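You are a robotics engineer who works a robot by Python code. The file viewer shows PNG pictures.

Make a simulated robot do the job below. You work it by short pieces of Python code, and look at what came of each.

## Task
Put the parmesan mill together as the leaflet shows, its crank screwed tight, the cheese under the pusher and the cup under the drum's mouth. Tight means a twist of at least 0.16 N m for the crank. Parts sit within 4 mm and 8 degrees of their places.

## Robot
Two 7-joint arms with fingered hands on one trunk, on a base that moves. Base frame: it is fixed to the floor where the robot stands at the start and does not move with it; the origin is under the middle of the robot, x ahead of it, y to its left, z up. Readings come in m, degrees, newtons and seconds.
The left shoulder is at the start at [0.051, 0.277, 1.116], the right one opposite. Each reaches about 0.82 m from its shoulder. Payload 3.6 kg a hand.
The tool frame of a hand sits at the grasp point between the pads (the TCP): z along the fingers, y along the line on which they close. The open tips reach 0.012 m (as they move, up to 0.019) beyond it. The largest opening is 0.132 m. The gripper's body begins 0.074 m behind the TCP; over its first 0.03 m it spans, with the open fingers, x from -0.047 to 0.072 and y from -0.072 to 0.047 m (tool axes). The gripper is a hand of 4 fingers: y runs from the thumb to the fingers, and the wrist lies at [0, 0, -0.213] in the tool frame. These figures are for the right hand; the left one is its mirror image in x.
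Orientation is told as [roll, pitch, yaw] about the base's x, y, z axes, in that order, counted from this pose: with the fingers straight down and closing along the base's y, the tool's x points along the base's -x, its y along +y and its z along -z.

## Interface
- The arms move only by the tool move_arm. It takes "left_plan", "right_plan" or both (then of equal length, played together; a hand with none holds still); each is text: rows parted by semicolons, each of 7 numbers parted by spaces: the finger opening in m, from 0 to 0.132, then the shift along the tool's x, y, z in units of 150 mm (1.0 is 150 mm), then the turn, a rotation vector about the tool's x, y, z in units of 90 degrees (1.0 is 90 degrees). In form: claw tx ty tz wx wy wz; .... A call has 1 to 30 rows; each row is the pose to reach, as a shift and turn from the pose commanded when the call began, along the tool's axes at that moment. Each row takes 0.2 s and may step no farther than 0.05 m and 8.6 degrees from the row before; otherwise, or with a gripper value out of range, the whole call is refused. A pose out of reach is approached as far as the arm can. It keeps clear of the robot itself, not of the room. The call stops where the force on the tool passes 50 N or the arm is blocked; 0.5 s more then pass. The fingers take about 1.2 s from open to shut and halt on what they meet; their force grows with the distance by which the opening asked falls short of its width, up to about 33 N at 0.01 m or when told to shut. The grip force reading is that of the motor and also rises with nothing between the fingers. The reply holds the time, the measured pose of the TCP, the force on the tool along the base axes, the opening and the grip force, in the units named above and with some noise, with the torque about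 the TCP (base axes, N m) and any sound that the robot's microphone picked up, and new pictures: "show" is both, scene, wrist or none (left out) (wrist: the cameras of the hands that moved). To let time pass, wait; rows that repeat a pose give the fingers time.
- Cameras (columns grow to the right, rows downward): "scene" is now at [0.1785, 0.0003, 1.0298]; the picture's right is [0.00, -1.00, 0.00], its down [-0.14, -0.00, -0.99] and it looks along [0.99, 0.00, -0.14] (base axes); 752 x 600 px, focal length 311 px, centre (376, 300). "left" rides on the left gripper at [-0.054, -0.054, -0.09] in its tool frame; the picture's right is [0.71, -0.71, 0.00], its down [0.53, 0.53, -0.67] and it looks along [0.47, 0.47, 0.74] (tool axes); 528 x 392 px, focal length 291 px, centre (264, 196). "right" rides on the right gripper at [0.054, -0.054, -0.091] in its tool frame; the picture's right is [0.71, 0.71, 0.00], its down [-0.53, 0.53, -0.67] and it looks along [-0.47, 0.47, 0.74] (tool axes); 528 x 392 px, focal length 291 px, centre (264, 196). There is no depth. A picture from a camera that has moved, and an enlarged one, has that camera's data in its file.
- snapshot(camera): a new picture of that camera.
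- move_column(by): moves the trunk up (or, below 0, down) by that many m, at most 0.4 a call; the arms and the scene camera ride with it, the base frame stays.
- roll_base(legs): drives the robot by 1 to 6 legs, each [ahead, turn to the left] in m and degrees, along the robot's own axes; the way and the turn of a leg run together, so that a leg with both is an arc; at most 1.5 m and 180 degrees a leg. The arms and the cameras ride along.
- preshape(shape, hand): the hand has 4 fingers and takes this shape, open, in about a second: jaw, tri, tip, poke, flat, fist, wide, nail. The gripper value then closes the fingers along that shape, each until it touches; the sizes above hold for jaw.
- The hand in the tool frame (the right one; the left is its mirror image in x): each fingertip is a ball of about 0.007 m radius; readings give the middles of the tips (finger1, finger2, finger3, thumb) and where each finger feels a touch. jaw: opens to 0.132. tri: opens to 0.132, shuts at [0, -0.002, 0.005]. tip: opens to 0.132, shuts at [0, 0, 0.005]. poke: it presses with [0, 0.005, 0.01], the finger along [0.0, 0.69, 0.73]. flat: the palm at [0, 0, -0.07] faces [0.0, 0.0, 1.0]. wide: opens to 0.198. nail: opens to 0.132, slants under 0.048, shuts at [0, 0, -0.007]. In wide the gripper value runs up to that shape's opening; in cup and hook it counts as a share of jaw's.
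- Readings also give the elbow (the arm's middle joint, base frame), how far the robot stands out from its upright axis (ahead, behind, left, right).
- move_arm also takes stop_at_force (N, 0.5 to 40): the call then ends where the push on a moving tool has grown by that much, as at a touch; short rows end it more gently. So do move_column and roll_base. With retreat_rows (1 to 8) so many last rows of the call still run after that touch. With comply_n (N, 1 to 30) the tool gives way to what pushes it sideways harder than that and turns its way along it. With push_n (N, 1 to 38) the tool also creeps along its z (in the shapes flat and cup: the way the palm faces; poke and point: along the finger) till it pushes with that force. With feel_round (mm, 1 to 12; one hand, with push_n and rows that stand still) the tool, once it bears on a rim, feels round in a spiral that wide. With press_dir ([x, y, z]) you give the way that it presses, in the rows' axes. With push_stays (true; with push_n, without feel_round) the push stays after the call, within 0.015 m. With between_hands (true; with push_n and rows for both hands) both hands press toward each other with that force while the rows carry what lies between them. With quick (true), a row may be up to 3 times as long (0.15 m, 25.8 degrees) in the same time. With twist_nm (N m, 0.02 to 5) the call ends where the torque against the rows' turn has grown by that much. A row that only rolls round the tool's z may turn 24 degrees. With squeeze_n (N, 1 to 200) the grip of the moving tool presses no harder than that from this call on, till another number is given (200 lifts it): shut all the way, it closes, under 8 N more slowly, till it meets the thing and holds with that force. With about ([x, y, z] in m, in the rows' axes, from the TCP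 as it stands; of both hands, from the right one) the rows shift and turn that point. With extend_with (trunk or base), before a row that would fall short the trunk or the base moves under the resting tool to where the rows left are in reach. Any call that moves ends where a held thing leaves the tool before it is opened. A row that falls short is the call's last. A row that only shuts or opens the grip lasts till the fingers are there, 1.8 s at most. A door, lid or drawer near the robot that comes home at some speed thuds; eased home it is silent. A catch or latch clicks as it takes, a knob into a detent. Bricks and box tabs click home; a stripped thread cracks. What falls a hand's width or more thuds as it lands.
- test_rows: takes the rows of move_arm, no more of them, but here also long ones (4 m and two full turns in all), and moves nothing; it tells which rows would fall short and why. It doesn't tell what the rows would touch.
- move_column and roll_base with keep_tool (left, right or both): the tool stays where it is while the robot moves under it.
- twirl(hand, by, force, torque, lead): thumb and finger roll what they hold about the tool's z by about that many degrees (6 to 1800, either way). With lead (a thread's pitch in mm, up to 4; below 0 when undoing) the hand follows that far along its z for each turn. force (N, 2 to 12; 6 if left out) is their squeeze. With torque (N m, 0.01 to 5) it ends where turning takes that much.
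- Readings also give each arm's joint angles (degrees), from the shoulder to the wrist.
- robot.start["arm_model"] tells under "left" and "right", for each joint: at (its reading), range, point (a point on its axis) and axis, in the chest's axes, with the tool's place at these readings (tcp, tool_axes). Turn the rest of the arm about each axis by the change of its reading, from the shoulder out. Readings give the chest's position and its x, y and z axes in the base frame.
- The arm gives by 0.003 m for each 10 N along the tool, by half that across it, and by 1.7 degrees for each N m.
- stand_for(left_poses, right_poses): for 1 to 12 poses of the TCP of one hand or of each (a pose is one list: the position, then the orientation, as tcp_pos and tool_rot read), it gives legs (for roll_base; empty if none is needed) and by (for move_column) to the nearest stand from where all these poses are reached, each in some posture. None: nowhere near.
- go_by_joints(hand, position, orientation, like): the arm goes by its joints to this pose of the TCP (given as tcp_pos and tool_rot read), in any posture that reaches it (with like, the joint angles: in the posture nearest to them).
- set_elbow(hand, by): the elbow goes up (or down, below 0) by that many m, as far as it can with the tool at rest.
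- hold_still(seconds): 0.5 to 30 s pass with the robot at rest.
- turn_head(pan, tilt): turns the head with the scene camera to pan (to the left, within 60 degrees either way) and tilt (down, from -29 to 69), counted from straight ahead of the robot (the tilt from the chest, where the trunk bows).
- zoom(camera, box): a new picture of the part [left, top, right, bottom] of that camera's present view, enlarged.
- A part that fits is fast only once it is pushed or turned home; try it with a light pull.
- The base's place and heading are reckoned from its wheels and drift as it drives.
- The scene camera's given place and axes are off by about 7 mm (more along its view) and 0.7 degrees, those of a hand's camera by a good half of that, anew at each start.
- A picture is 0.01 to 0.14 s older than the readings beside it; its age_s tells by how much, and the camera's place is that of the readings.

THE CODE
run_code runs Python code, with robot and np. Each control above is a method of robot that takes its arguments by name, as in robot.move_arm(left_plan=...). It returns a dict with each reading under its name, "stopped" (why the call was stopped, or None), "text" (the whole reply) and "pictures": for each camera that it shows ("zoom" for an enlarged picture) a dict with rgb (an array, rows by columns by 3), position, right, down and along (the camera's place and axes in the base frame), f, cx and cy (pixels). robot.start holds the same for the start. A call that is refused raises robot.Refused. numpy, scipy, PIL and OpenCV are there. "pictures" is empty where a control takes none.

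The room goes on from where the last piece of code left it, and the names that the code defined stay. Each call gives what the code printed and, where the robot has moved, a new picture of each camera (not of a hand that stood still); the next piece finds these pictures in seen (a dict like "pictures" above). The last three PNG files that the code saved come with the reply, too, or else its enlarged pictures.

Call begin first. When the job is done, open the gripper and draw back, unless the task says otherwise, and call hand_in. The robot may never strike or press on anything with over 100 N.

Request:
begin()

```text
The code runs in /workdir/runs/start0.
time_s: 0.0
left_tcp_pos: [0.4321, 0.2131, 1.0815]
left_tool_rot: [0.1, 0.0, 0.0]
left_contact_force: [0.8, -0.6, -0.2]
left_wrist_torque: [-0.01, 0.0, 0.01]
left_gripper_width: 0.1319
left_gripper_force: 0.0
left_shape: jaw
left_fingertips: [[-0.0741, 0.0, 0.0044], [0.0, 0.073, 0.0053], [0.0725, 0.0003, 0.005], [-0.0006, -0.0732, 0.0045]]
left_joint angles: [89.7, 56.8, -48.5, 101.4, -75.4, 113.5, -21.6]
left_elbow: [0.3098, 0.4452, 1.1757]
right_tcp_pos: [0.5309, -0.2324, 1.0227]
right_tool_rot: [0.0, 0.1, 0.0]
right_contact_force: [0.0, -0.5, 0.2]
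right_wrist_torque: [0.0, 0.0, -0.01]
right_gripper_width: 0.1318
right_gripper_force: 0.1
right_shape: jaw
right_fingertips: [[0.0721, 0.0001, 0.0052], [-0.0004, 0.0716, 0.0049], [-0.072, -0.0006, 0.0052], [0.0002, -0.0728, 0.0047]]
right_joint angles: [82.1, 46.3, -45.1, 80.1, 84.7, -114.2, -41.2]
right_elbow: [0.3352, -0.4132, 1.1247]
trunk travel left (down, up): [-0.375, 0.301]
robot x, y, heading: [-0.0001, 0.0005, 0.1]
stands out: [0.611, 0.25, 0.518, 0.488]
chest position: [0.0116, 0.0002, 1.0977]
chest axes: [[0.9987, 0.0, -0.0503], [0.0, 1.0, 0.0], [0.0503, 0.0, 0.9987]]
head pan, tilt: [0.2, 8.2]
at 0 s; pictures: scene, right, left
```

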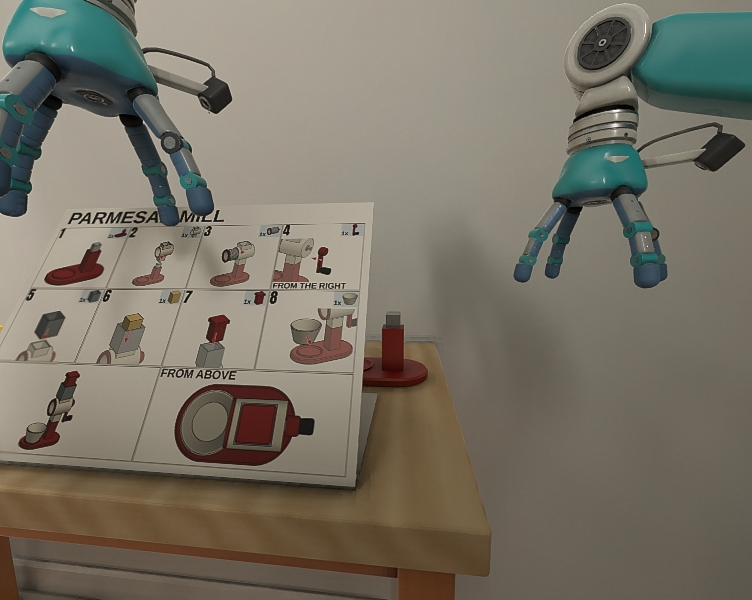

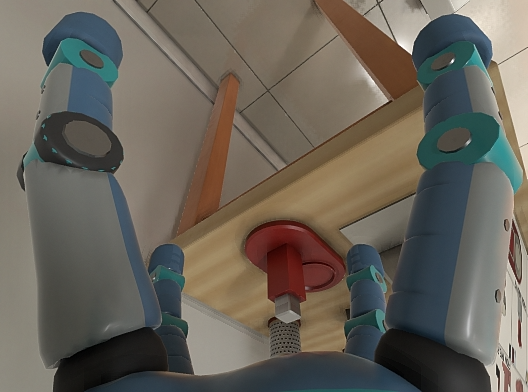

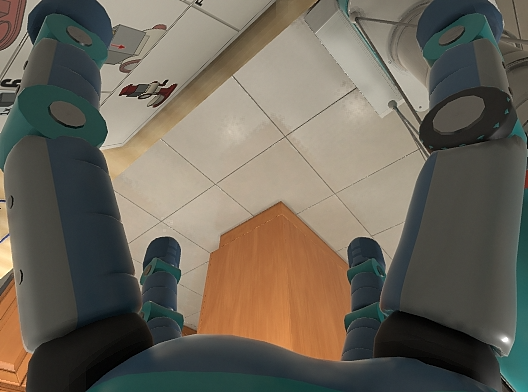

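```python
from PIL import Image
import json
print(robot.start.keys())
print(json.dumps(robot.start['arm_model'], default=str))
r=robot.zoom(camera='scene', box=[0,190,200,370])
r=robot.zoom(camera='scene', box=[190,190,390,370])
r=robot.zoom(camera='scene', box=[0,350,380,490])
print(r['text'])
```

```text
dict_keys(['stopped', 'text', 'time_s', 'left_tcp_pos', 'left_tool_rot', 'left_contact_force', 'left_wrist_torque', 'left_gripper_width', 'left_gripper_force', 'left_shape', 'left_fingertips', 'left_joint angles', 'left_elbow', 'right_tcp_pos', 'right_tool_rot', 'right_contact_force', 'right_wrist_torque', 'right_gripper_width', 'right_gripper_force', 'right_shape', 'right_fingertips', 'right_joint angles', 'right_elbow', 'trunk travel left (down, up)', 'robot x, y, heading', 'stands out', 'chest position', 'chest axes', 'head pan, tilt', 'pictures', 'arm_model'])
{"left": {"at": [89.74, 56.82, -48.48, 101.45, -75.44, 113.49, -21.64], "range": [[-66.0, 170.0], [-23.0, 147.0], [-147.0, 147.0], [2.0, 144.0], [-164.0, 164.0], [-115.0, 115.0], [-172.0, 172.0]], "point": [[0.0188, 0.2146, 0.0015], [0.0389, 0.2767, 0.0206], [0.1109, 0.3338, 0.038], [0.2931, 0.4454, 0.0921], [0.3472, 0.3799, 0.1383], [0.4094, 0.213, 0.2196], [0.4122, 0.213, 0.1647]], "axis": [[0.0003, -0.9553, -0.2955], [0.0035, -0.2955, 0.9553], [-0.77, -0.6104, -0.186], [0.4203, -0.2659, -0.8676], [-0.3178, 0.8524, -0.4152], [0.9283, 0.3689, 0.0468], [-0.0504, 0.0001, 0.9987]], "slides": [false, false, false, false, false, false, false], "tcp": [0.4201, 0.213, 0.007], "tool_axes": [[-0.9987, 0.0, -0.0504], [0.0, 1.0, -0.0001], [0.0504, -0.0001, -0.9987]]}, "right": {"at": [82.1, 46.33, -45.09, 80.15, 84.65, -114.17, -41.24], "range": [[-66.0, 170.0], [-23.0, 147.0], [-147.0, 147.0], [2.0, 144.0], [-164.0,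 164.0], [-115.0, 115.0], [-172.0, 172.0]], "point": [[0.0188, -0.2146, 0.0015], [0.0387, -0.2775, 0.018], [0.1196, -0.3244, 0.0209], [0.3214, -0.4109, 0.0403], [0.3975, -0.3659, 0.0794], [0.511, -0.2315, 0.1654], [0.5138, -0.2315, 0.1105]], "axis": [[-0.0003, -0.9553, 0.2955], [-0.1365, -0.2927, -0.9464], [0.8651, -0.5007, 0.0301], [-0.2441, -0.3678, 0.8973], [0.5798, 0.6864, 0.4391], [0.7512, -0.6589, 0.0381], [0.0505, -0.0003, -0.9987]], "slides": [false, false, false, false, false, false, false], "tcp": [0.5217, -0.2315, -0.0472], "tool_axes": [[-0.9987, -0.0004, -0.0505], [-0.0004, 1.0, -0.0003], [0.0505, -0.0003, -0.9987]]}}
1.98 times; it has an f, cx and cy of its own
at 0 s; pictures: 002_zoom.png, 003_zoom.png, 004_zoom.png
```

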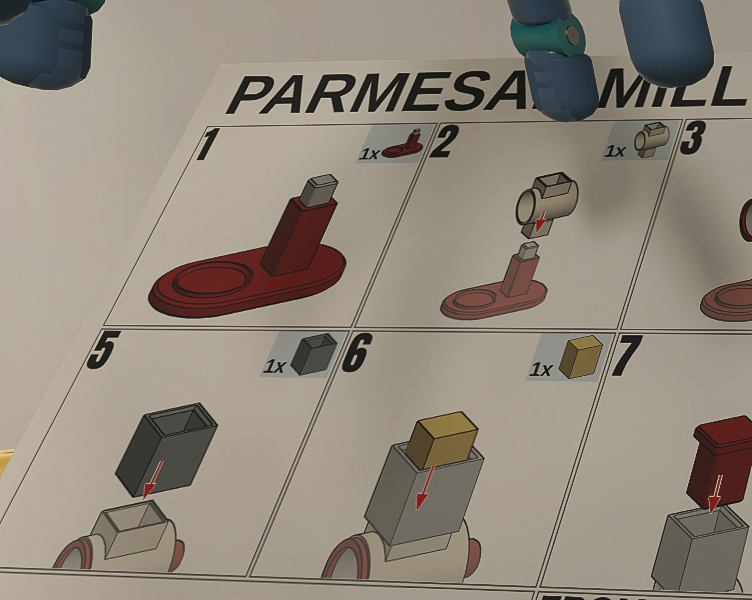

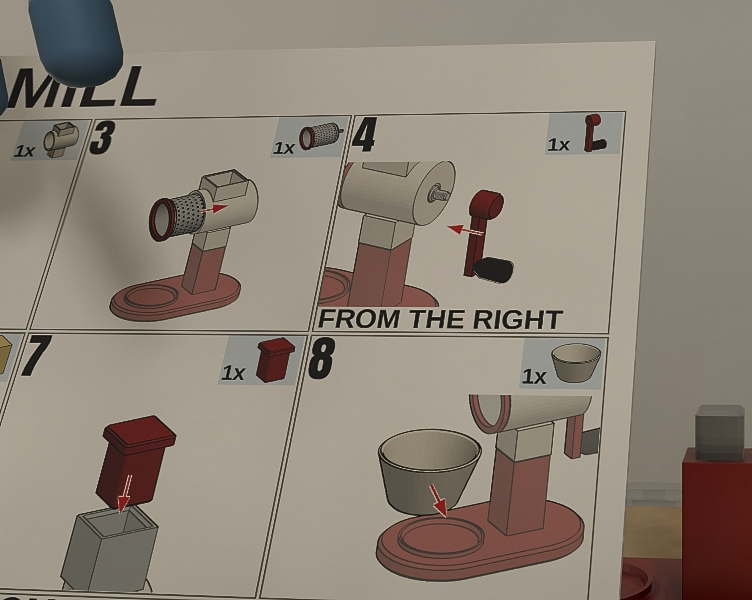

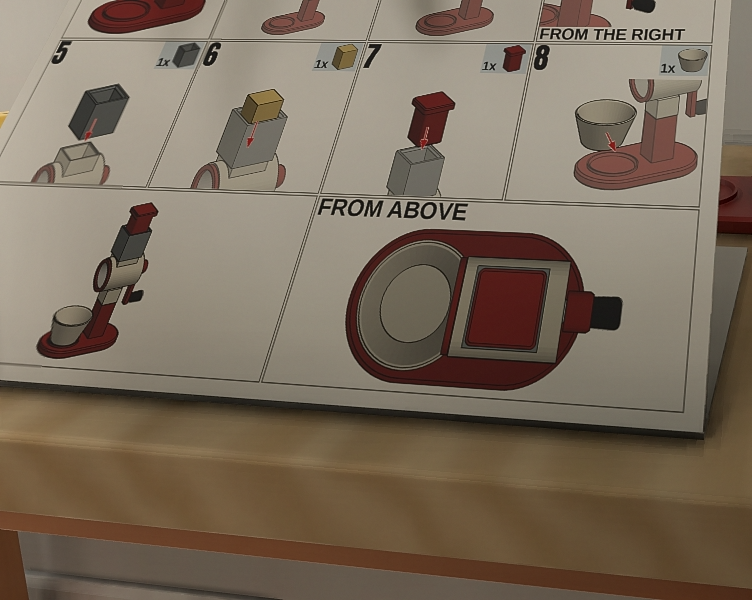

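```python
r=robot.zoom(camera='scene', box=[270,220,370,295])
r=robot.zoom(camera='scene', box=[0,360,120,460])
r=robot.move_column(by=0.29)
print(r['text'])
r=robot.turn_head(pan=15,tilt=35)
print(r['text'])
```

```text
time_s: 4.1
left_tcp_pos: [0.4339, 0.2131, 1.3705]
left_tool_rot: [0.1, 0.0, 0.0]
left_contact_force: [-0.5, 0.1, 0.4]
left_wrist_torque: [-0.03, -0.03, 0.01]
left_gripper_width: 0.1319
left_gripper_force: 0.0
left_shape: jaw
left_fingertips: [[-0.0741, 0.0, 0.0044], [0.0, 0.073, 0.0053], [0.0725, 0.0003, 0.005], [-0.0006, -0.0732, 0.0045]]
left_joint angles: [86.6, 54.5, -48.2, 98.8, -77.3, 114.2, -23.5]
left_elbow: [0.3036, 0.4398, 1.4636]
right_tcp_pos: [0.5318, -0.2309, 1.3105]
right_tool_rot: [0.0, 0.1, 0.0]
right_contact_force: [-0.1, -0.1, 0.5]
right_wrist_torque: [0.01, -0.01, -0.03]
right_gripper_width: 0.1318
right_gripper_force: 0.1
right_shape: jaw
right_fingertips: [[0.0721, 0.0001, 0.0052], [-0.0004, 0.0716, 0.0049], [-0.072, -0.0006, 0.0052], [0.0002, -0.0728, 0.0047]]
right_joint angles: [79.1, 43.1, -43.3, 76.6, 81.3, -115.3, -43.8]
right_elbow: [0.3281, -0.4029, 1.4088]
trunk travel left (down, up): [-0.665, 0.011]
robot x, y, heading: [-0.0001, 0.0005, 0.1]
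stands out: [0.611, 0.25, 0.513, 0.479]
chest position: [0.0007, 0.0003, 1.3885]
chest axes: [[1.0, 0.0, -0.0007], [0.0, 1.0, 0.0], [0.0007, 0.0, 1.0]]
head pan, tilt: [0.2, 8.2]
time_s: 5.4
left_tcp_pos: [0.4339, 0.2131, 1.371]
left_tool_rot: [0.1, 0.0, 0.0]
left_contact_force: [0.5, -0.7, 0.6]
left_wrist_torque: [0.0, 0.03, -0.01]
left_gripper_width: 0.1319
left_gripper_force: 0.0
left_shape: jaw
left_fingertips: [[-0.0741, 0.0, 0.0044], [0.0, 0.073, 0.0053], [0.0725, 0.0003, 0.005], [-0.0006, -0.0732, 0.0045]]
left_joint angles: [86.6, 54.5, -48.2, 98.7, -77.3, 114.2, -23.5]
left_elbow: [0.3036, 0.4398, 1.4636]
right_tcp_pos: [0.5324, -0.2312, 1.3126]
right_tool_rot: [0.0, 0.1, 0.0]
right_contact_force: [-0.5, -0.5, 0.1]
right_wrist_torque: [0.0, -0.01, -0.02]
right_gripper_width: 0.1318
right_gripper_force: 0.1
right_shape: jaw
right_fingertips: [[0.0721, 0.0001, 0.0052], [-0.0004, 0.0716, 0.0049], [-0.072, -0.0006, 0.0052], [0.0002, -0.0728, 0.0047]]
right_joint angles: [79.2, 43.1, -43.3, 76.4, 81.3, -115.4, -43.9]
right_elbow: [0.3286, -0.4019, 1.4088]
trunk travel left (down, up): [-0.665, 0.011]
robot x, y, heading: [-0.0001, 0.0005, 0.1]
stands out: [0.612, 0.25, 0.513, 0.479]
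chest position: [0.0007, 0.0003, 1.3885]
chest axes: [[1.0, 0.0, -0.0007], [0.0, 1.0, 0.0], [0.0007, 0.0, 1.0]]
head pan, tilt: [15.0, 34.9]
at 5 s; pictures: scene, right, left, 005_zoom.png, 006_zoom.png
```

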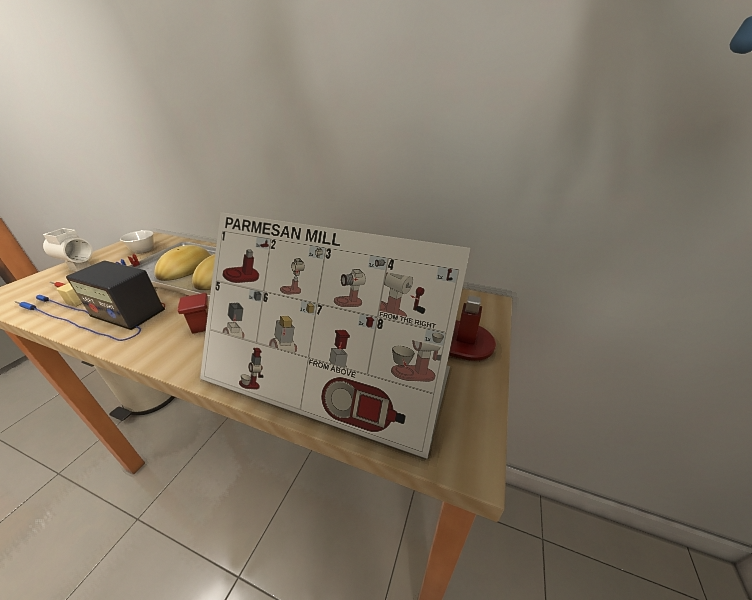

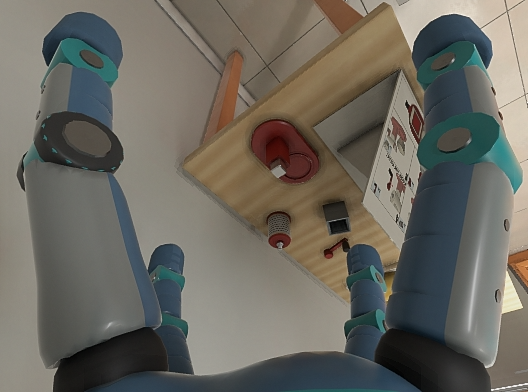

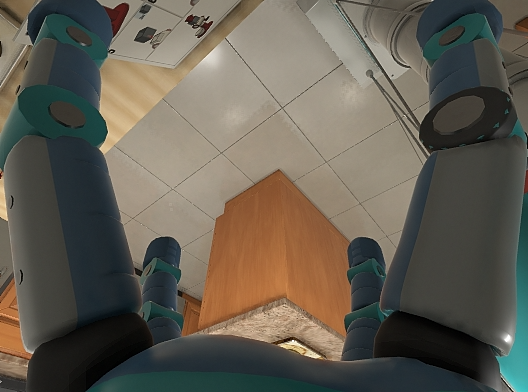

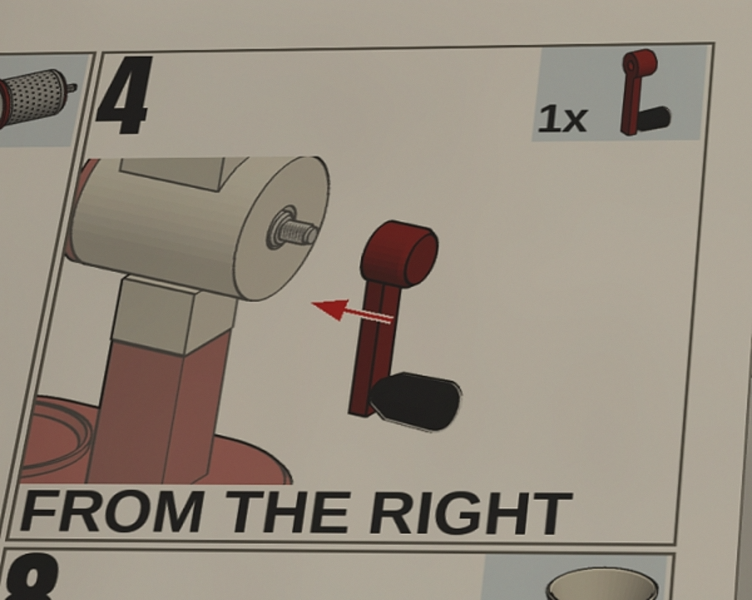

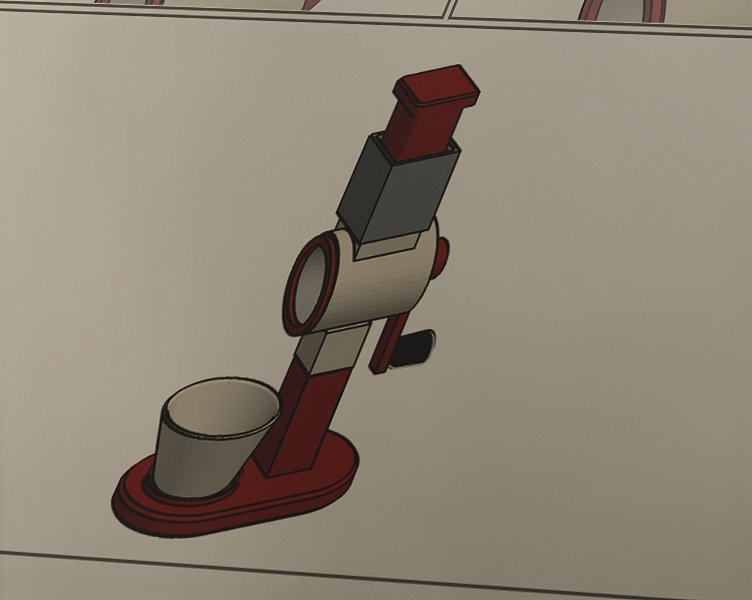

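```python
from scipy.spatial.transform import Rotation as Rot
import cv2
R0=np.diag([-1.,1,-1])
def rpy2R(rpy): return Rot.from_euler('xyz',rpy,degrees=True).as_matrix()@R0
def R2rpy(R): return Rot.from_matrix(R@R0.T).as_euler('xyz',degrees=True)
def ray(p,u,v):
    d=np.array(p['along'])+np.array(p['right'])*(u-p['cx'])/p['f']+np.array(p['down'])*(v-p['cy'])/p['f']
    return np.array(p['position']),d/np.linalg.norm(d)
def onz(p,u,v,z):
    o,d=ray(p,u,v); return o+d*(z-o[2])/d[2]
def proj(p,X):
    d=np.array(X)-np.array(p['position']); z=d@np.array(p['along'])
    return np.stack([p['cx']+p['f']*(d@np.array(p['right']))/z,p['cy']+p['f']*(d@np.array(p['down']))/z],-1)
def tri(*obs):
    A=np.zeros((3,3));b=np.zeros(3);rs=[]
    for p,u,v in obs:
        o,d=ray(p,u,v);M=np.eye(3)-np.outer(d,d);A+=M;b+=M@o;rs.append((o,M))
    X=np.linalg.solve(A,b)
    return X,[round(float(np.linalg.norm(M@(X-o))),4) for o,M in rs]
def save(p,name):
    Image.fromarray(np.asarray(p['rgb'] if isinstance(p,dict) else p).astype(np.uint8)).save(name+'.png')
np.set_printoptions(precision=4,suppress=True)
P={}
P['s0']=robot.start['pictures']['scene'];P['r0']=robot.start['pictures']['right']
P['s1']=seen['scene'];P['r1']=seen['right'];P['l1']=seen['left']
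print({k:v for k,v in P['s1'].items() if k!='rgb'})
r=robot.turn_head(pan=58,tilt=35);P['s2']=r['pictures']['scene'];save(P['s2'],'a')
r=robot.turn_head(pan=-55,tilt=35);P['s3']=r['pictures']['scene'];save(P['s3'],'b')
r=robot.turn_head(pan=40,tilt=30);P['s4']=r['pictures']['scene']
r=robot.zoom(camera='scene',box=[150,200,400,400]);P['z4']=r['pictures']['zoom'];save(P['z4'],'c')
print(tri((P['s0'],491,533),(P['s1'],504,509)))
print(tri((P['s0'],434,342),(P['s1'],511,297)))
```

```text
{'position': array([0.1679, 0.0244, 1.277 ]), 'right': array([ 0.258 , -0.9662, -0.0003]), 'down': array([-0.5543, -0.1478, -0.8191]), 'along': array([ 0.7913,  0.2114, -0.5736]), 'f': 311.2, 'cx': 376.0, 'cy': 300.0, 'age_s': 0.026}
(array([ 0.3777, -0.0859,  0.8297]), [0.0033, 0.0033])
(array([ 0.8912, -0.1371,  0.8265]), [0.0027, 0.0027])
at 11 s; pictures: scene, a.png, b.png, c.png
```

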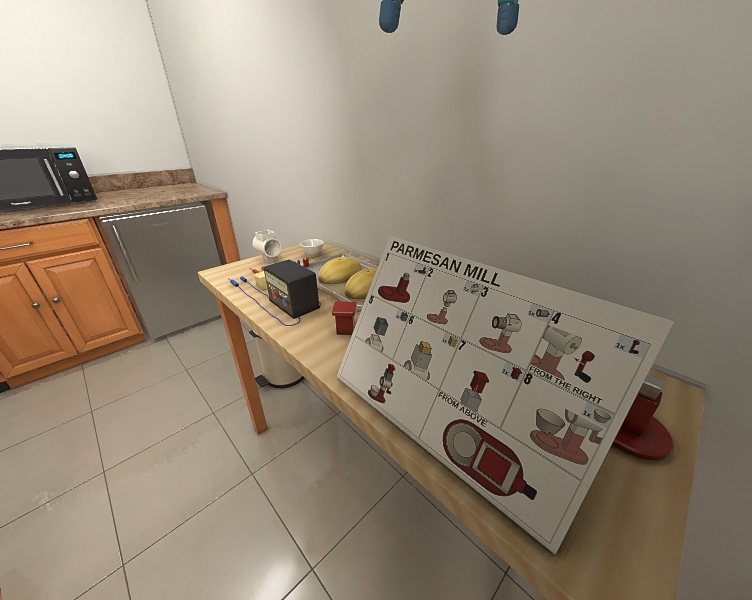

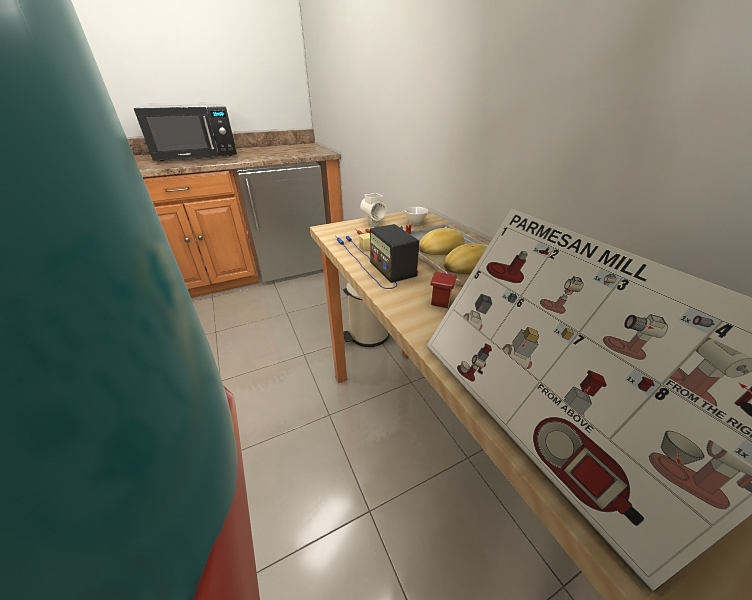

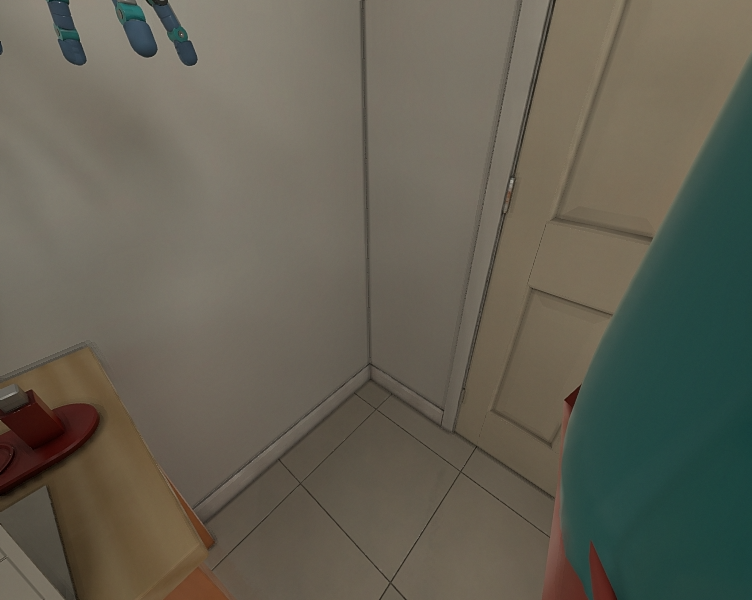

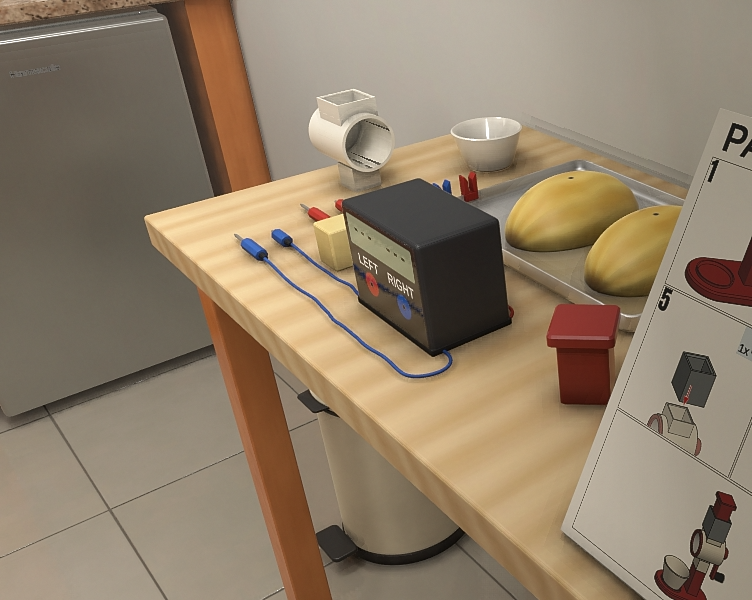

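```python
T=0.828
for n,(u,v) in dict(corner=(371,379),door1=(446,428),door2=(553,498),wall=(200,532),leg=(210,545)).items(): print(n,onz(P['s3'],u,v,0))
for n,(u,v) in dict(tl=(145,216),tlb=(525,126),housing=(361,186),cup=(490,167),cheese=(338,265),pusher=(585,397),box1=(433,355),box2=(511,322),box3=(359,302),leaf=(563,532)).items(): print(n,onz(P['z4'],u,v,T))
for n,(u,v) in dict(c1=(384,4),c2=(182,167),base=(284,152),drum=(278,222),hop=(335,210),crank=(335,250),l1=(401,69),l2=(313,127)).items(): print(n,onz(P['r1'],u,v,T))
print('leaf top r',tri((P['s0'],374,202),(P['s1'],470,247)), 'top l',tri((P['s0'],70,203),(P['s1'],221,212)))
print('leaf bot r',tri((P['s0'],356,487),(P['s1'],428,458)))
for n,(u,v) in dict(a=(281,170),b=(224,203),c=(336,237)).items(): print(n,onz(P['l1'],u,v,0))
for n,(u,v) in dict(fr=(262,284),cab=(190,297),bin=(368,345)).items(): print(n,onz(P['s2'],u,v,0))
r=robot.zoom(camera='right',box=[200,90,400,280]);P['zr1']=r['pictures']['zoom']
```

```text
corner [ 0.7838 -0.9649  0.    ]
door1 [ 0.3417 -0.9299  0.    ]
door2 [-0.109  -0.8938  0.    ]
wall [ 0.8717 -0.0741 -0.    ]
leg [ 0.8089 -0.073   0.    ]
tl [0.5062 1.1709 0.828 ]
tlb [0.9961 1.0646 0.828 ]
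housing [0.7178 1.0555 0.828 ]
cup [0.8614 0.9814 0.828 ]
cheese [0.5819 0.892  0.828 ]
pusher [0.5824 0.528  0.828 ]
box1 [0.5403 0.6762 0.828 ]
box2 [0.6223 0.6661 0.828 ]
box3 [0.5518 0.8081 0.828 ]
leaf [0.4618 0.4285 0.828 ]
c1 [ 0.3971 -0.0832  0.828 ]
c2 [ 0.9148 -0.1292  0.828 ]
base [0.711  0.0142 0.828 ]
drum [0.8835 0.1776 0.828 ]
hop [0.7393 0.2539 0.828 ]
crank [0.8446 0.3999 0.828 ]
l1 [0.4278 0.0338 0.828 ]
l2 [0.6228 0.0113 0.828 ]
leaf top r (array([0.5735, 0.0026, 1.0941]), [0.0014, 0.0014]) top l (array([0.601 , 0.4085, 1.0974]), [0.003, 0.003])
leaf bot r (array([0.4118, 0.0155, 0.8397]), [0.0022, 0.0022])
a [-0.3675  0.8591  0.    ]
b [-0.2974  1.3297  0.    ]
c [-1.1435  0.9972  0.    ]
fr [0.4568 2.2802 0.    ]
cab [-0.0358  2.3783  0.    ]
bin [0.8038 1.2602 0.    ]
at 11 s; pictures: 015_zoom.png
```

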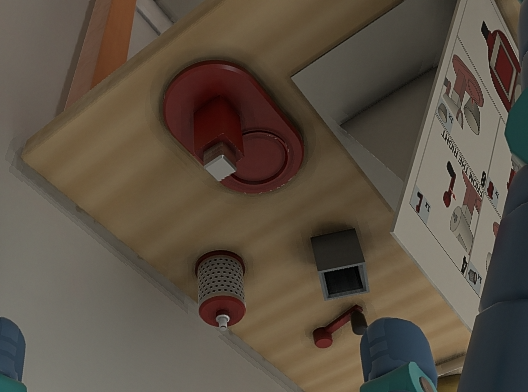

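```python
S={'last':r if 'left_tcp_pos' in r else None}
def upd(r):
    if 'left_tcp_pos' in r: S['last']=r
    return r
def rd(t=0.5): return upd(robot.hold_still(seconds=t))
def pose(h,r=None):
    r=r or S['last']; return np.array(r[h+'_tcp_pos']),rpy2R(r[h+'_tool_rot'])
OPEN={'left':0.132,'right':0.132}
def brief(r,hs=('left','right')):
    print('t',r.get('time_s'),'stopped:',r.get('stopped'))
    for h in hs:
        print(' ',h,r[h+'_tcp_pos'],r[h+'_tool_rot'],'F',r[h+'_contact_force'],'M',r[h+'_wrist_torque'],'w',r[h+'_gripper_width'],'g',r[h+'_gripper_force'])
        print('    q',r[h+'_joint angles'],'elb',r[h+'_elbow'])
    known=('time_s','left_','right_','trunk travel','robot x','stands out','chest','head pan')
    for l in r['text'].split('\n'):
        if not l.startswith(known) or 'touch' in l: print('  #',l)
def row(o,d,w): return '%.4f %.5f %.5f %.5f %.5f %.5f %.5f'%(o,*(np.array(d)/0.15),*(np.array(w)/(np.pi/2)))
def plan(h,p1,R1=None,o=None,step=0.035,ang=7,n=None,hold=0,start=None):
    p0,Rc=start or pose(h)
    if R1 is None: R1=Rc
    if p1 is None: p1=p0
    d=Rc.T@(np.array(p1)-p0); w=Rot.from_matrix(Rc.T@R1).as_rotvec()
    if n is None: n=int(max(1,np.ceil(np.linalg.norm(d)/step),np.ceil(np.degrees(np.linalg.norm(w))/ang)))
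    if o is None: o=OPEN[h]
    return [row(o,d*(i+1)/n,w*(i+1)/n) for i in range(n)]+[row(o,d,w)]*hold
def go(h,p1=None,R1=None,o=None,step=0.035,ang=7,hold=0,v=True,**kw):
    if o is not None: OPEN[h]=o
    p0,Rc=pose(h)
    if p1 is None: p1=p0
    if R1 is None: R1=Rc
    while True:
        rows=plan(h,p1,R1,step=step,ang=ang,hold=hold)
        more=len(rows)>30
        r=upd(robot.move_arm(**{h+'_plan':';'.join(rows[:30])},**kw))
        if r['stopped'] or not more: break
    if v:
        brief(r,(h,)); pp,RR=pose(h)
        print('    err mm',np.round((pp-p1)*1000,1),'deg',round(np.degrees(Rot.from_matrix(RR.T@R1).magnitude()),1))
    return r
def test(h,p1,R1=None,**kw):
    r=robot.test_rows(**{h+'_plan':';'.join(plan(h,p1,R1,n=6,**kw))}); print(r['text']); return r
def snap(cam,name=None):
    p=robot.snapshot(camera=cam)['pictures'][cam]
    if name: P[name]=p
    return p
def zoom(cam,box,name=None):
    p=robot.zoom(camera=cam,box=[int(b) for b in box])['pictures']['zoom']
    if name: P[name]=p
    return p
def Rz(a): return Rot.from_euler('z',a,degrees=True).as_matrix()
def Rx(a): return Rot.from_euler('x',a,degrees=True).as_matrix()
def Ry(a): return Rot.from_euler('y',a,degrees=True).as_matrix()
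def unit(v): v=np.array(v,float); return v/np.linalg.norm(v)
def frame(z,y):
    z=unit(z); y=np.array(y,float); y=unit(y-z*(y@z)); return np.stack([np.cross(y,z),y,z],1)
r=rd()
print(r['text'])
go('left',[0.45,0.25,1.33],rpy2R([0,0,75]))
r=robot.turn_head(pan=0,tilt=69)
```

```text
time_s: 11.8
left_tcp_pos: [0.4334, 0.2133, 1.3712]
left_tool_rot: [0.1, 0.0, 0.0]
left_contact_force: [0.3, -0.1, 0.0]
left_mean force: [-0.11, 0.02, -0.05]
left_wrist_torque: [0.0, -0.03, 0.03]
left_gripper_width: 0.1319
left_gripper_force: 0.0
left_shape: jaw
left_fingertips: [[-0.0741, 0.0, 0.0044], [0.0, 0.073, 0.0053], [0.0725, 0.0003, 0.005], [-0.0006, -0.0732, 0.0045]]
left_joint angles: [86.6, 54.5, -48.2, 98.7, -77.3, 114.2, -23.5]
left_elbow: [0.3036, 0.4398, 1.4636]
right_tcp_pos: [0.5323, -0.2312, 1.3128]
right_tool_rot: [0.0, 0.1, 0.0]
right_contact_force: [0.1, -0.4, 0.1]
right_mean force: [0.13, -0.23, 0.02]
right_wrist_torque: [0.02, 0.02, 0.02]
right_gripper_width: 0.1318
right_gripper_force: 0.1
right_shape: jaw
right_fingertips: [[0.0721, 0.0001, 0.0052], [-0.0004, 0.0716, 0.0049], [-0.072, -0.0006, 0.0052], [0.0002, -0.0728, 0.0047]]
right_joint angles: [79.2, 43.1, -43.3, 76.3, 81.3, -115.4, -43.9]
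right_elbow: [0.3286, -0.4019, 1.4088]
trunk travel left (down, up): [-0.665, 0.011]
robot x, y, heading: [-0.0001, 0.0005, 0.1]
stands out: [0.612, 0.25, 0.513, 0.479]
chest position: [0.0006, 0.0003, 1.3885]
chest axes: [[1.0, 0.0, -0.0007], [0.0, 1.0, 0.0], [0.0007, 0.0, 1.0]]
head pan, tilt: [40.1, 30.0]
t 15.2 stopped: None
  left [0.448, 0.2491, 1.3307] [0.1, 0.2, 75.0] F [0.1, -1.4, -0.1] M [0.04, 0.02, 0.0] w 0.1319 g 0.0
    q [94.7, 65.2, -70.8, 100.0, -72.2, 97.5, 41.6] elb [0.2689, 0.4742, 1.4989]
  # left joints allow a turn about the tool's z of: [210.0, -130.0]
    err mm [-2.  -0.9  0.7] deg 0.2
at 17 s; pictures: scene, left
```

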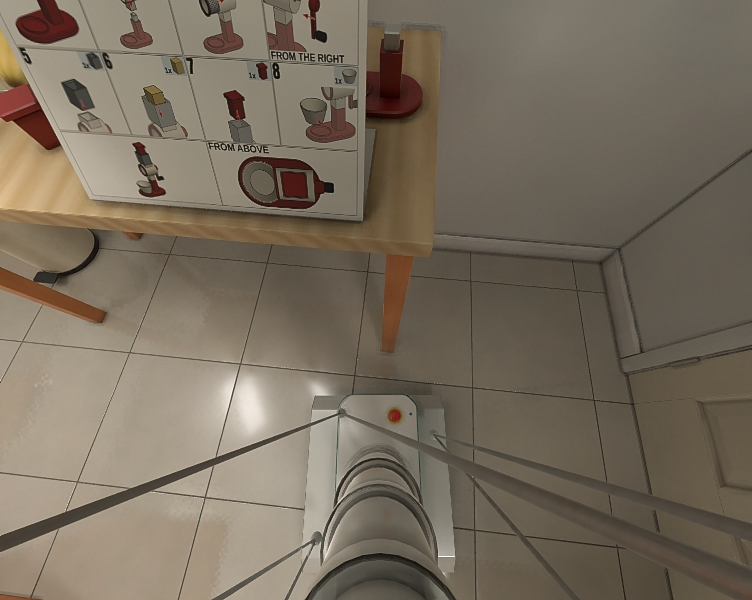

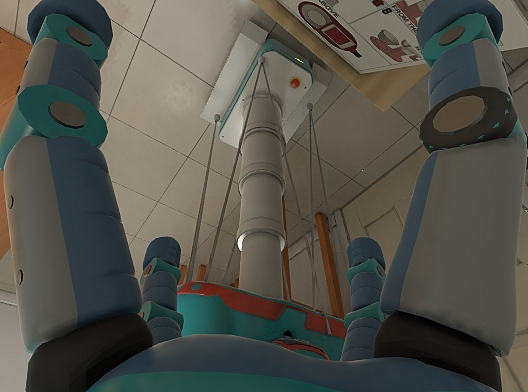

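```python
P['s5']=seen['scene'];P['l2']=seen['left']
print(P['s5']['position'],P['l2']['position'])
print('estop',tri((P['s5'],394,415),(P['l2'],294,83)))
print('rod1',tri((P['s5'],342,412),(P['l2'],263,60)))
print('rod2',tri((P['s5'],435,434),(P['l2'],309,105)))
print('rod3',tri((P['s5'],317,538),(P['l2'],218,118)))
print('fl',tri((P['s5'],314,396),(P['l2'],247,20)))
print('leg',onz(P['s5'],387,352,0),'leg2',onz(P['s5'],103,318,0),'corner',onz(P['s5'],604,263,0),onz(P['s5'],440,250,0),onz(P['s5'],624,372,0))
print('tc',onz(P['s5'],432,245,T),onz(P['s5'],0,210,T),onz(P['s5'],441,30,T))
go('right',[0.62,-0.12,1.17],rpy2R([0,-10,0]))
```

```text
[ 0.1353 -0.0001  1.229 ] [0.5138 0.2891 1.4211]
estop (array([ 0.1569, -0.0617,  0.1658]), [0.0049, 0.0049])
rod1 (array([0.1687, 0.1029, 0.1651]), [0.0083, 0.0083])
rod2 (array([ 0.0974, -0.1936,  0.1266]), [0.0018, 0.0018])
rod3 (array([-0.1611,  0.1582,  0.1717]), [0.0113, 0.0113])
fl (array([0.2313, 0.221 , 0.0216]), [0.0123, 0.0123])
leg [ 0.3921 -0.0442  0.    ] leg2 [0.5356 1.1309 0.    ] corner [ 0.7894 -1.0143  0.    ] [ 0.8565 -0.2904  0.    ] [ 0.3125 -0.9645  0.    ]
tc [ 0.3791 -0.0836  0.828 ] [0.4429 0.5855 0.828 ] [ 0.8968 -0.1369  0.828 ]
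t 18.9 stopped: None
  right [0.6162, -0.1184, 1.1709] [-0.1, -10.0, 0.1] F [-0.9, 0.2, -0.2] M [-0.03, 0.01, 0.02] w 0.1318 g 0.2
    q [80.2, 23.6, -62.0, 53.9, 71.3, -86.2, -46.1] elb [0.3516, -0.2959, 1.3713]
  # right joints allow a turn about the tool's z of: [250.0, -120.0]
    err mm [-3.8  1.6  0.9] deg 0.1
at 19 s; pictures: scene, right
```

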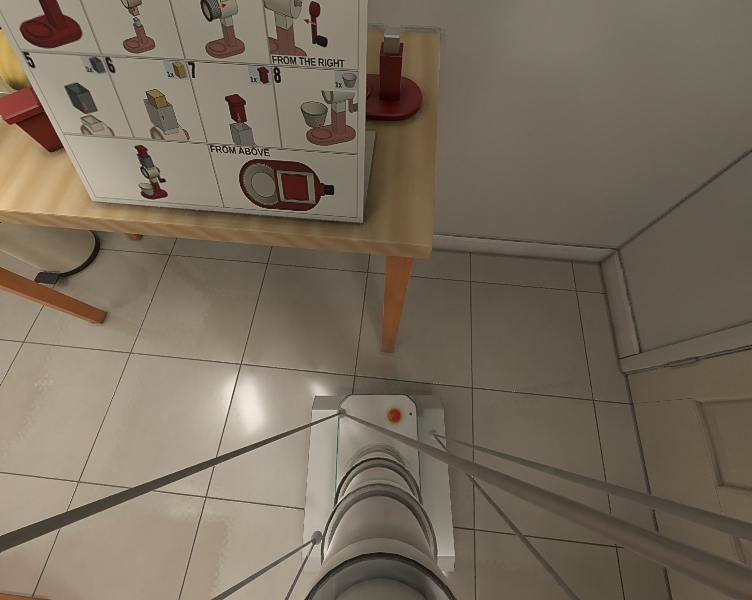

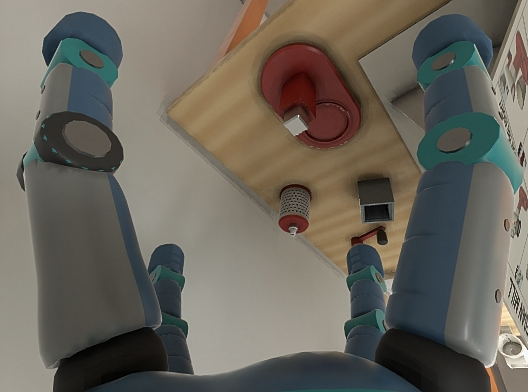

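```python
r=rd(); brief(r,('right',))
snap('right','r2')
zoom('right',[235,35,395,155],'r2b')
zoom('right',[250,170,338,245],'r2d')
zoom('right',[325,170,425,255],'r2h')
```

```text
t 19.4 stopped: None
  right [0.6163, -0.1183, 1.1714] [-0.1, -10.0, 0.1] F [0.4, 0.1, 0.2] M [0.0, 0.02, 0.0] w 0.1318 g 0.1
    q [80.2, 23.6, -62.0, 53.9, 71.3, -86.2, -46.1] elb [0.35, -0.2961, 1.3738]
at 19 s; pictures: scene, 024_zoom.png, 025_zoom.png, 026_zoom.png
```

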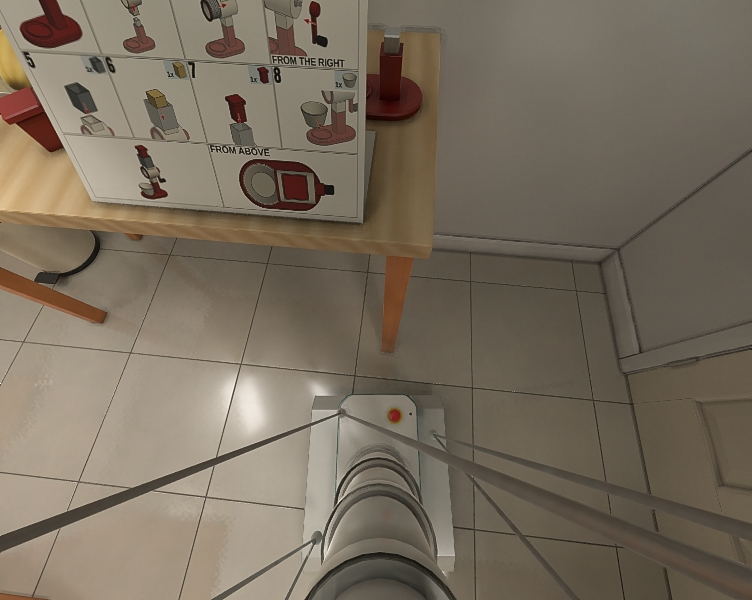

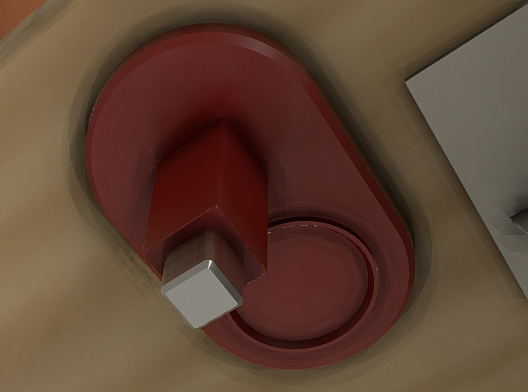

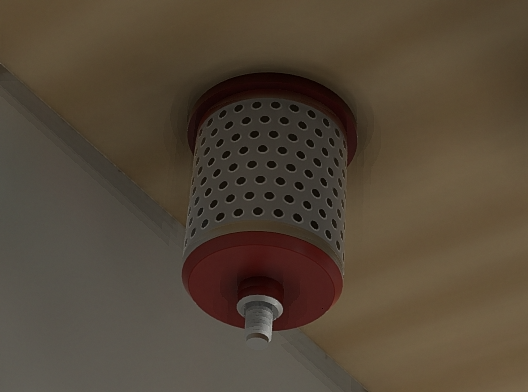

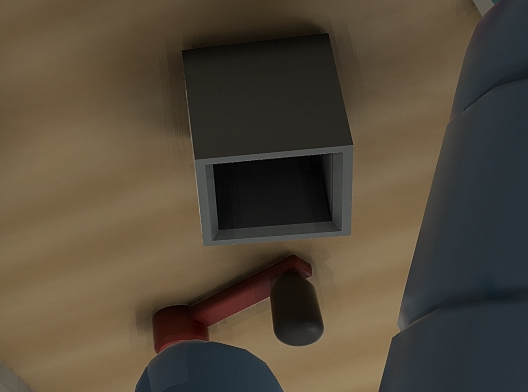

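```python
CAL={'right':[],'left':[],'scene':[]}
def camtool(h):
    s=1 if h=='right' else -1
    return np.array([0.054*s,-0.054,-0.09]),unit([-0.47*s,0.47,0.74])
def lookpose(h,X,rpy,dist):
    R=rpy2R(rpy);c,a=camtool(h)
    return np.array(X)-R@a*dist-R@c,R
r=upd(robot.preshape(shape='wide',hand='right'));OPEN['right']=0.198
r=upd(robot.preshape(shape='wide',hand='left'));OPEN['left']=0.198
go('left',[0.42,0.5,1.33],rpy2R([0,0,0]),v=False)
LC=np.array([0.5,0.17,0.97])
for rpy,d in [([0,0,0],0.42),([0,0,-45],0.36),([0,25,-80],0.4),([25,0,-20],0.36),([-20,-10,-60],0.36),([10,15,25],0.42)]:
    p,R=lookpose('right',LC,rpy,d);print(rpy,p)
    test('right',p,R)
```

```text
[0, 0, 0] [0.3555 0.0255 1.1925]
every row is in reach
right fingertips at the last pose, as now bent (base frame): [[0.253, 0.024, 1.211], [0.357, 0.128, 1.211], [0.461, 0.024, 1.211], [0.357, -0.081, 1.212]]
[0, 0, -45] [0.3358 0.17   1.1478]
right hand would fall short: row 6 (row 6: the arm would meet the robot's body; short by 0.045 m and 5.0 degrees; no clear posture reaches the last pose from here; it does with the tool turned by [15.0, 0.0, 0.0] degrees about the base axes; with extend_with the robot looks for a place from which the rows are in reach)
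right fingertips at the last pose, as now bent (base frame): [[0.264, 0.242, 1.166], [0.411, 0.242, 1.167], [0.411, 0.095, 1.166], [0.264, 0.094, 1.167]]
[0, 25, -80] [0.361  0.1807 1.2152]
every row is in reach
right fingertips at the last pose, as now bent (base frame): [[0.348, 0.264, 1.276], [0.467, 0.189, 1.232], [0.381, 0.079, 1.188], [0.261, 0.153, 1.233]]
[25, 0, -20] [0.3292 0.0402 1.0821]
every row is in reach
right fingertips at the last pose, as now bent (base frame): [[0.231, 0.067, 1.099], [0.361, 0.12, 1.143], [0.426, -0.004, 1.099], [0.296, -0.058, 1.055]]
[-20, -10, -60] [0.3831 0.276  1.1535]
right hand would fall short: row 3, 4, 5, 6 (row 3: the arm would meet the robot's body; short by 0.043 m and 7.0 degrees; no clear posture reaches the last pose from here; with extend_with the robot looks for a place from which the rows are in reach)
right fingertips at the last pose, as now bent (base frame): [[0.338, 0.369, 1.153], [0.477, 0.323, 1.136], [0.44, 0.191, 1.189], [0.301, 0.236, 1.207]]
[10, 15, 25] [ 0.4955 -0.0317  1.1948]
every row is in reach
right fingertips at the last pose, as now bent (base frame): [[0.412, -0.077, 1.239], [0.464, 0.06, 1.23], [0.594, 0.008, 1.186], [0.542, -0.13, 1.196]]
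at 24 s; pictures: scene, right, left
```

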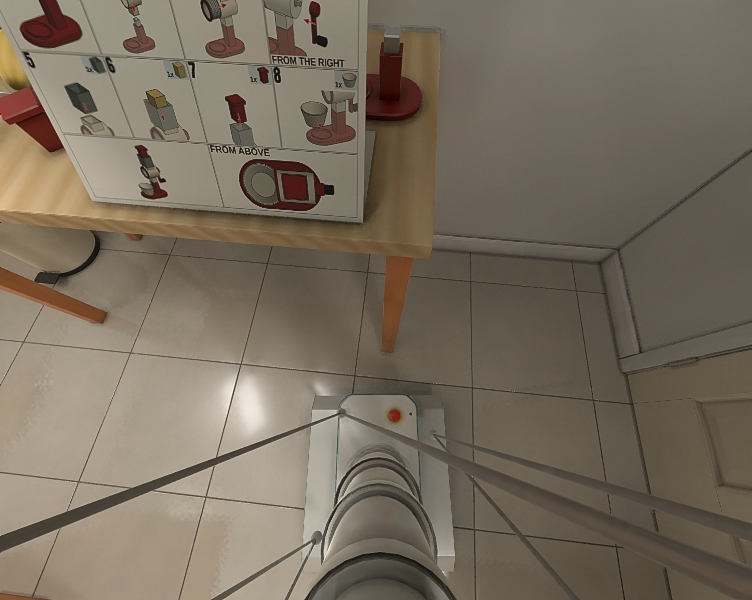

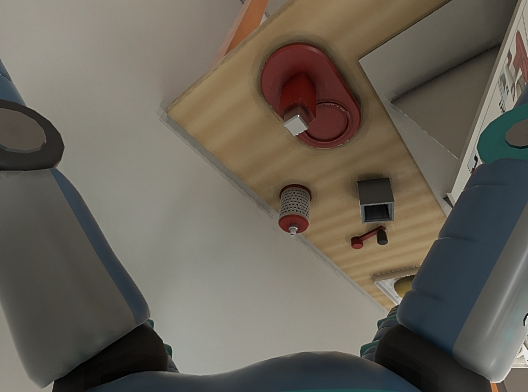

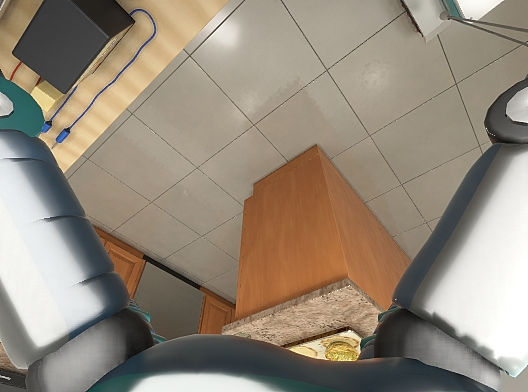

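```python
def cap(h,extra=None):
    r=rd(0.6); p=snap(h); p['tcp']=pose(h); CAL[h].append(p); return p
def mosaic(ps,name,cols=3):
    ims=[np.asarray(p['rgb'] if isinstance(p,dict) else p) for p in ps]
    while len(ims)%cols: ims.append(np.zeros_like(ims[0]))
    save(np.vstack([np.hstack(ims[i:i+cols]) for i in range(0,len(ims),cols)]),name)
P['r3']=seen['right']
for rpy,p in [([10,15,25],[0.4955,-0.04,1.2]),([0,0,0],[0.40,0.0,1.19]),([25,0,-20],[0.36,0.03,1.13]),([25,-10,-50],[0.37,0.06,1.14]),([0,25,-80],[0.39,0.17,1.23]),([15,10,-30],[0.42,0.08,1.2]),([30,20,10],[0.44,-0.02,1.17])]:
    r=go('right',p,rpy2R(rpy),v=False); print(r['stopped'],r['right_tcp_pos'],r['right_tool_rot'],r['right_joint angles'])
    if r['stopped']: break
    cap('right')
mosaic(CAL['right'],'a')
```

```text
None [0.4976, -0.0428, 1.2006] [9.9, 15.1, 24.9] [82.7, 14.5, -56.2, 49.9, 88.8, -107.1, -62.1]
None [0.3972, 0.0, 1.1887] [0.3, -0.2, 0.2] [80.4, 21.1, -64.7, 94.2, 82.3, -97.5, -3.7]
None [0.36, 0.0297, 1.1309] [25.2, 0.0, -19.9] [62.1, 26.1, -64.7, 114.1, 59.3, -78.0, 23.5]
None [0.3705, 0.0608, 1.1399] [24.8, -10.2, -50.5] [67.6, 10.8, -68.7, 108.7, 42.2, -99.2, 58.4]
None [0.3913, 0.1681, 1.2295] [0.1, 25.1, -80.0] [73.0, -4.7, -40.7, 74.9, 64.9, -94.6, 68.4]
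None [0.4195, 0.0794, 1.201] [15.1, 10.1, -29.7] [70.1, 9.0, -47.1, 85.1, 69.3, -96.1, 18.9]
None [0.4416, -0.0196, 1.1677] [30.4, 20.4, 10.3] [60.8, 19.0, -39.2, 74.0, 89.8, -99.6, -36.6]
at 40 s; pictures: scene, right, a.png
```

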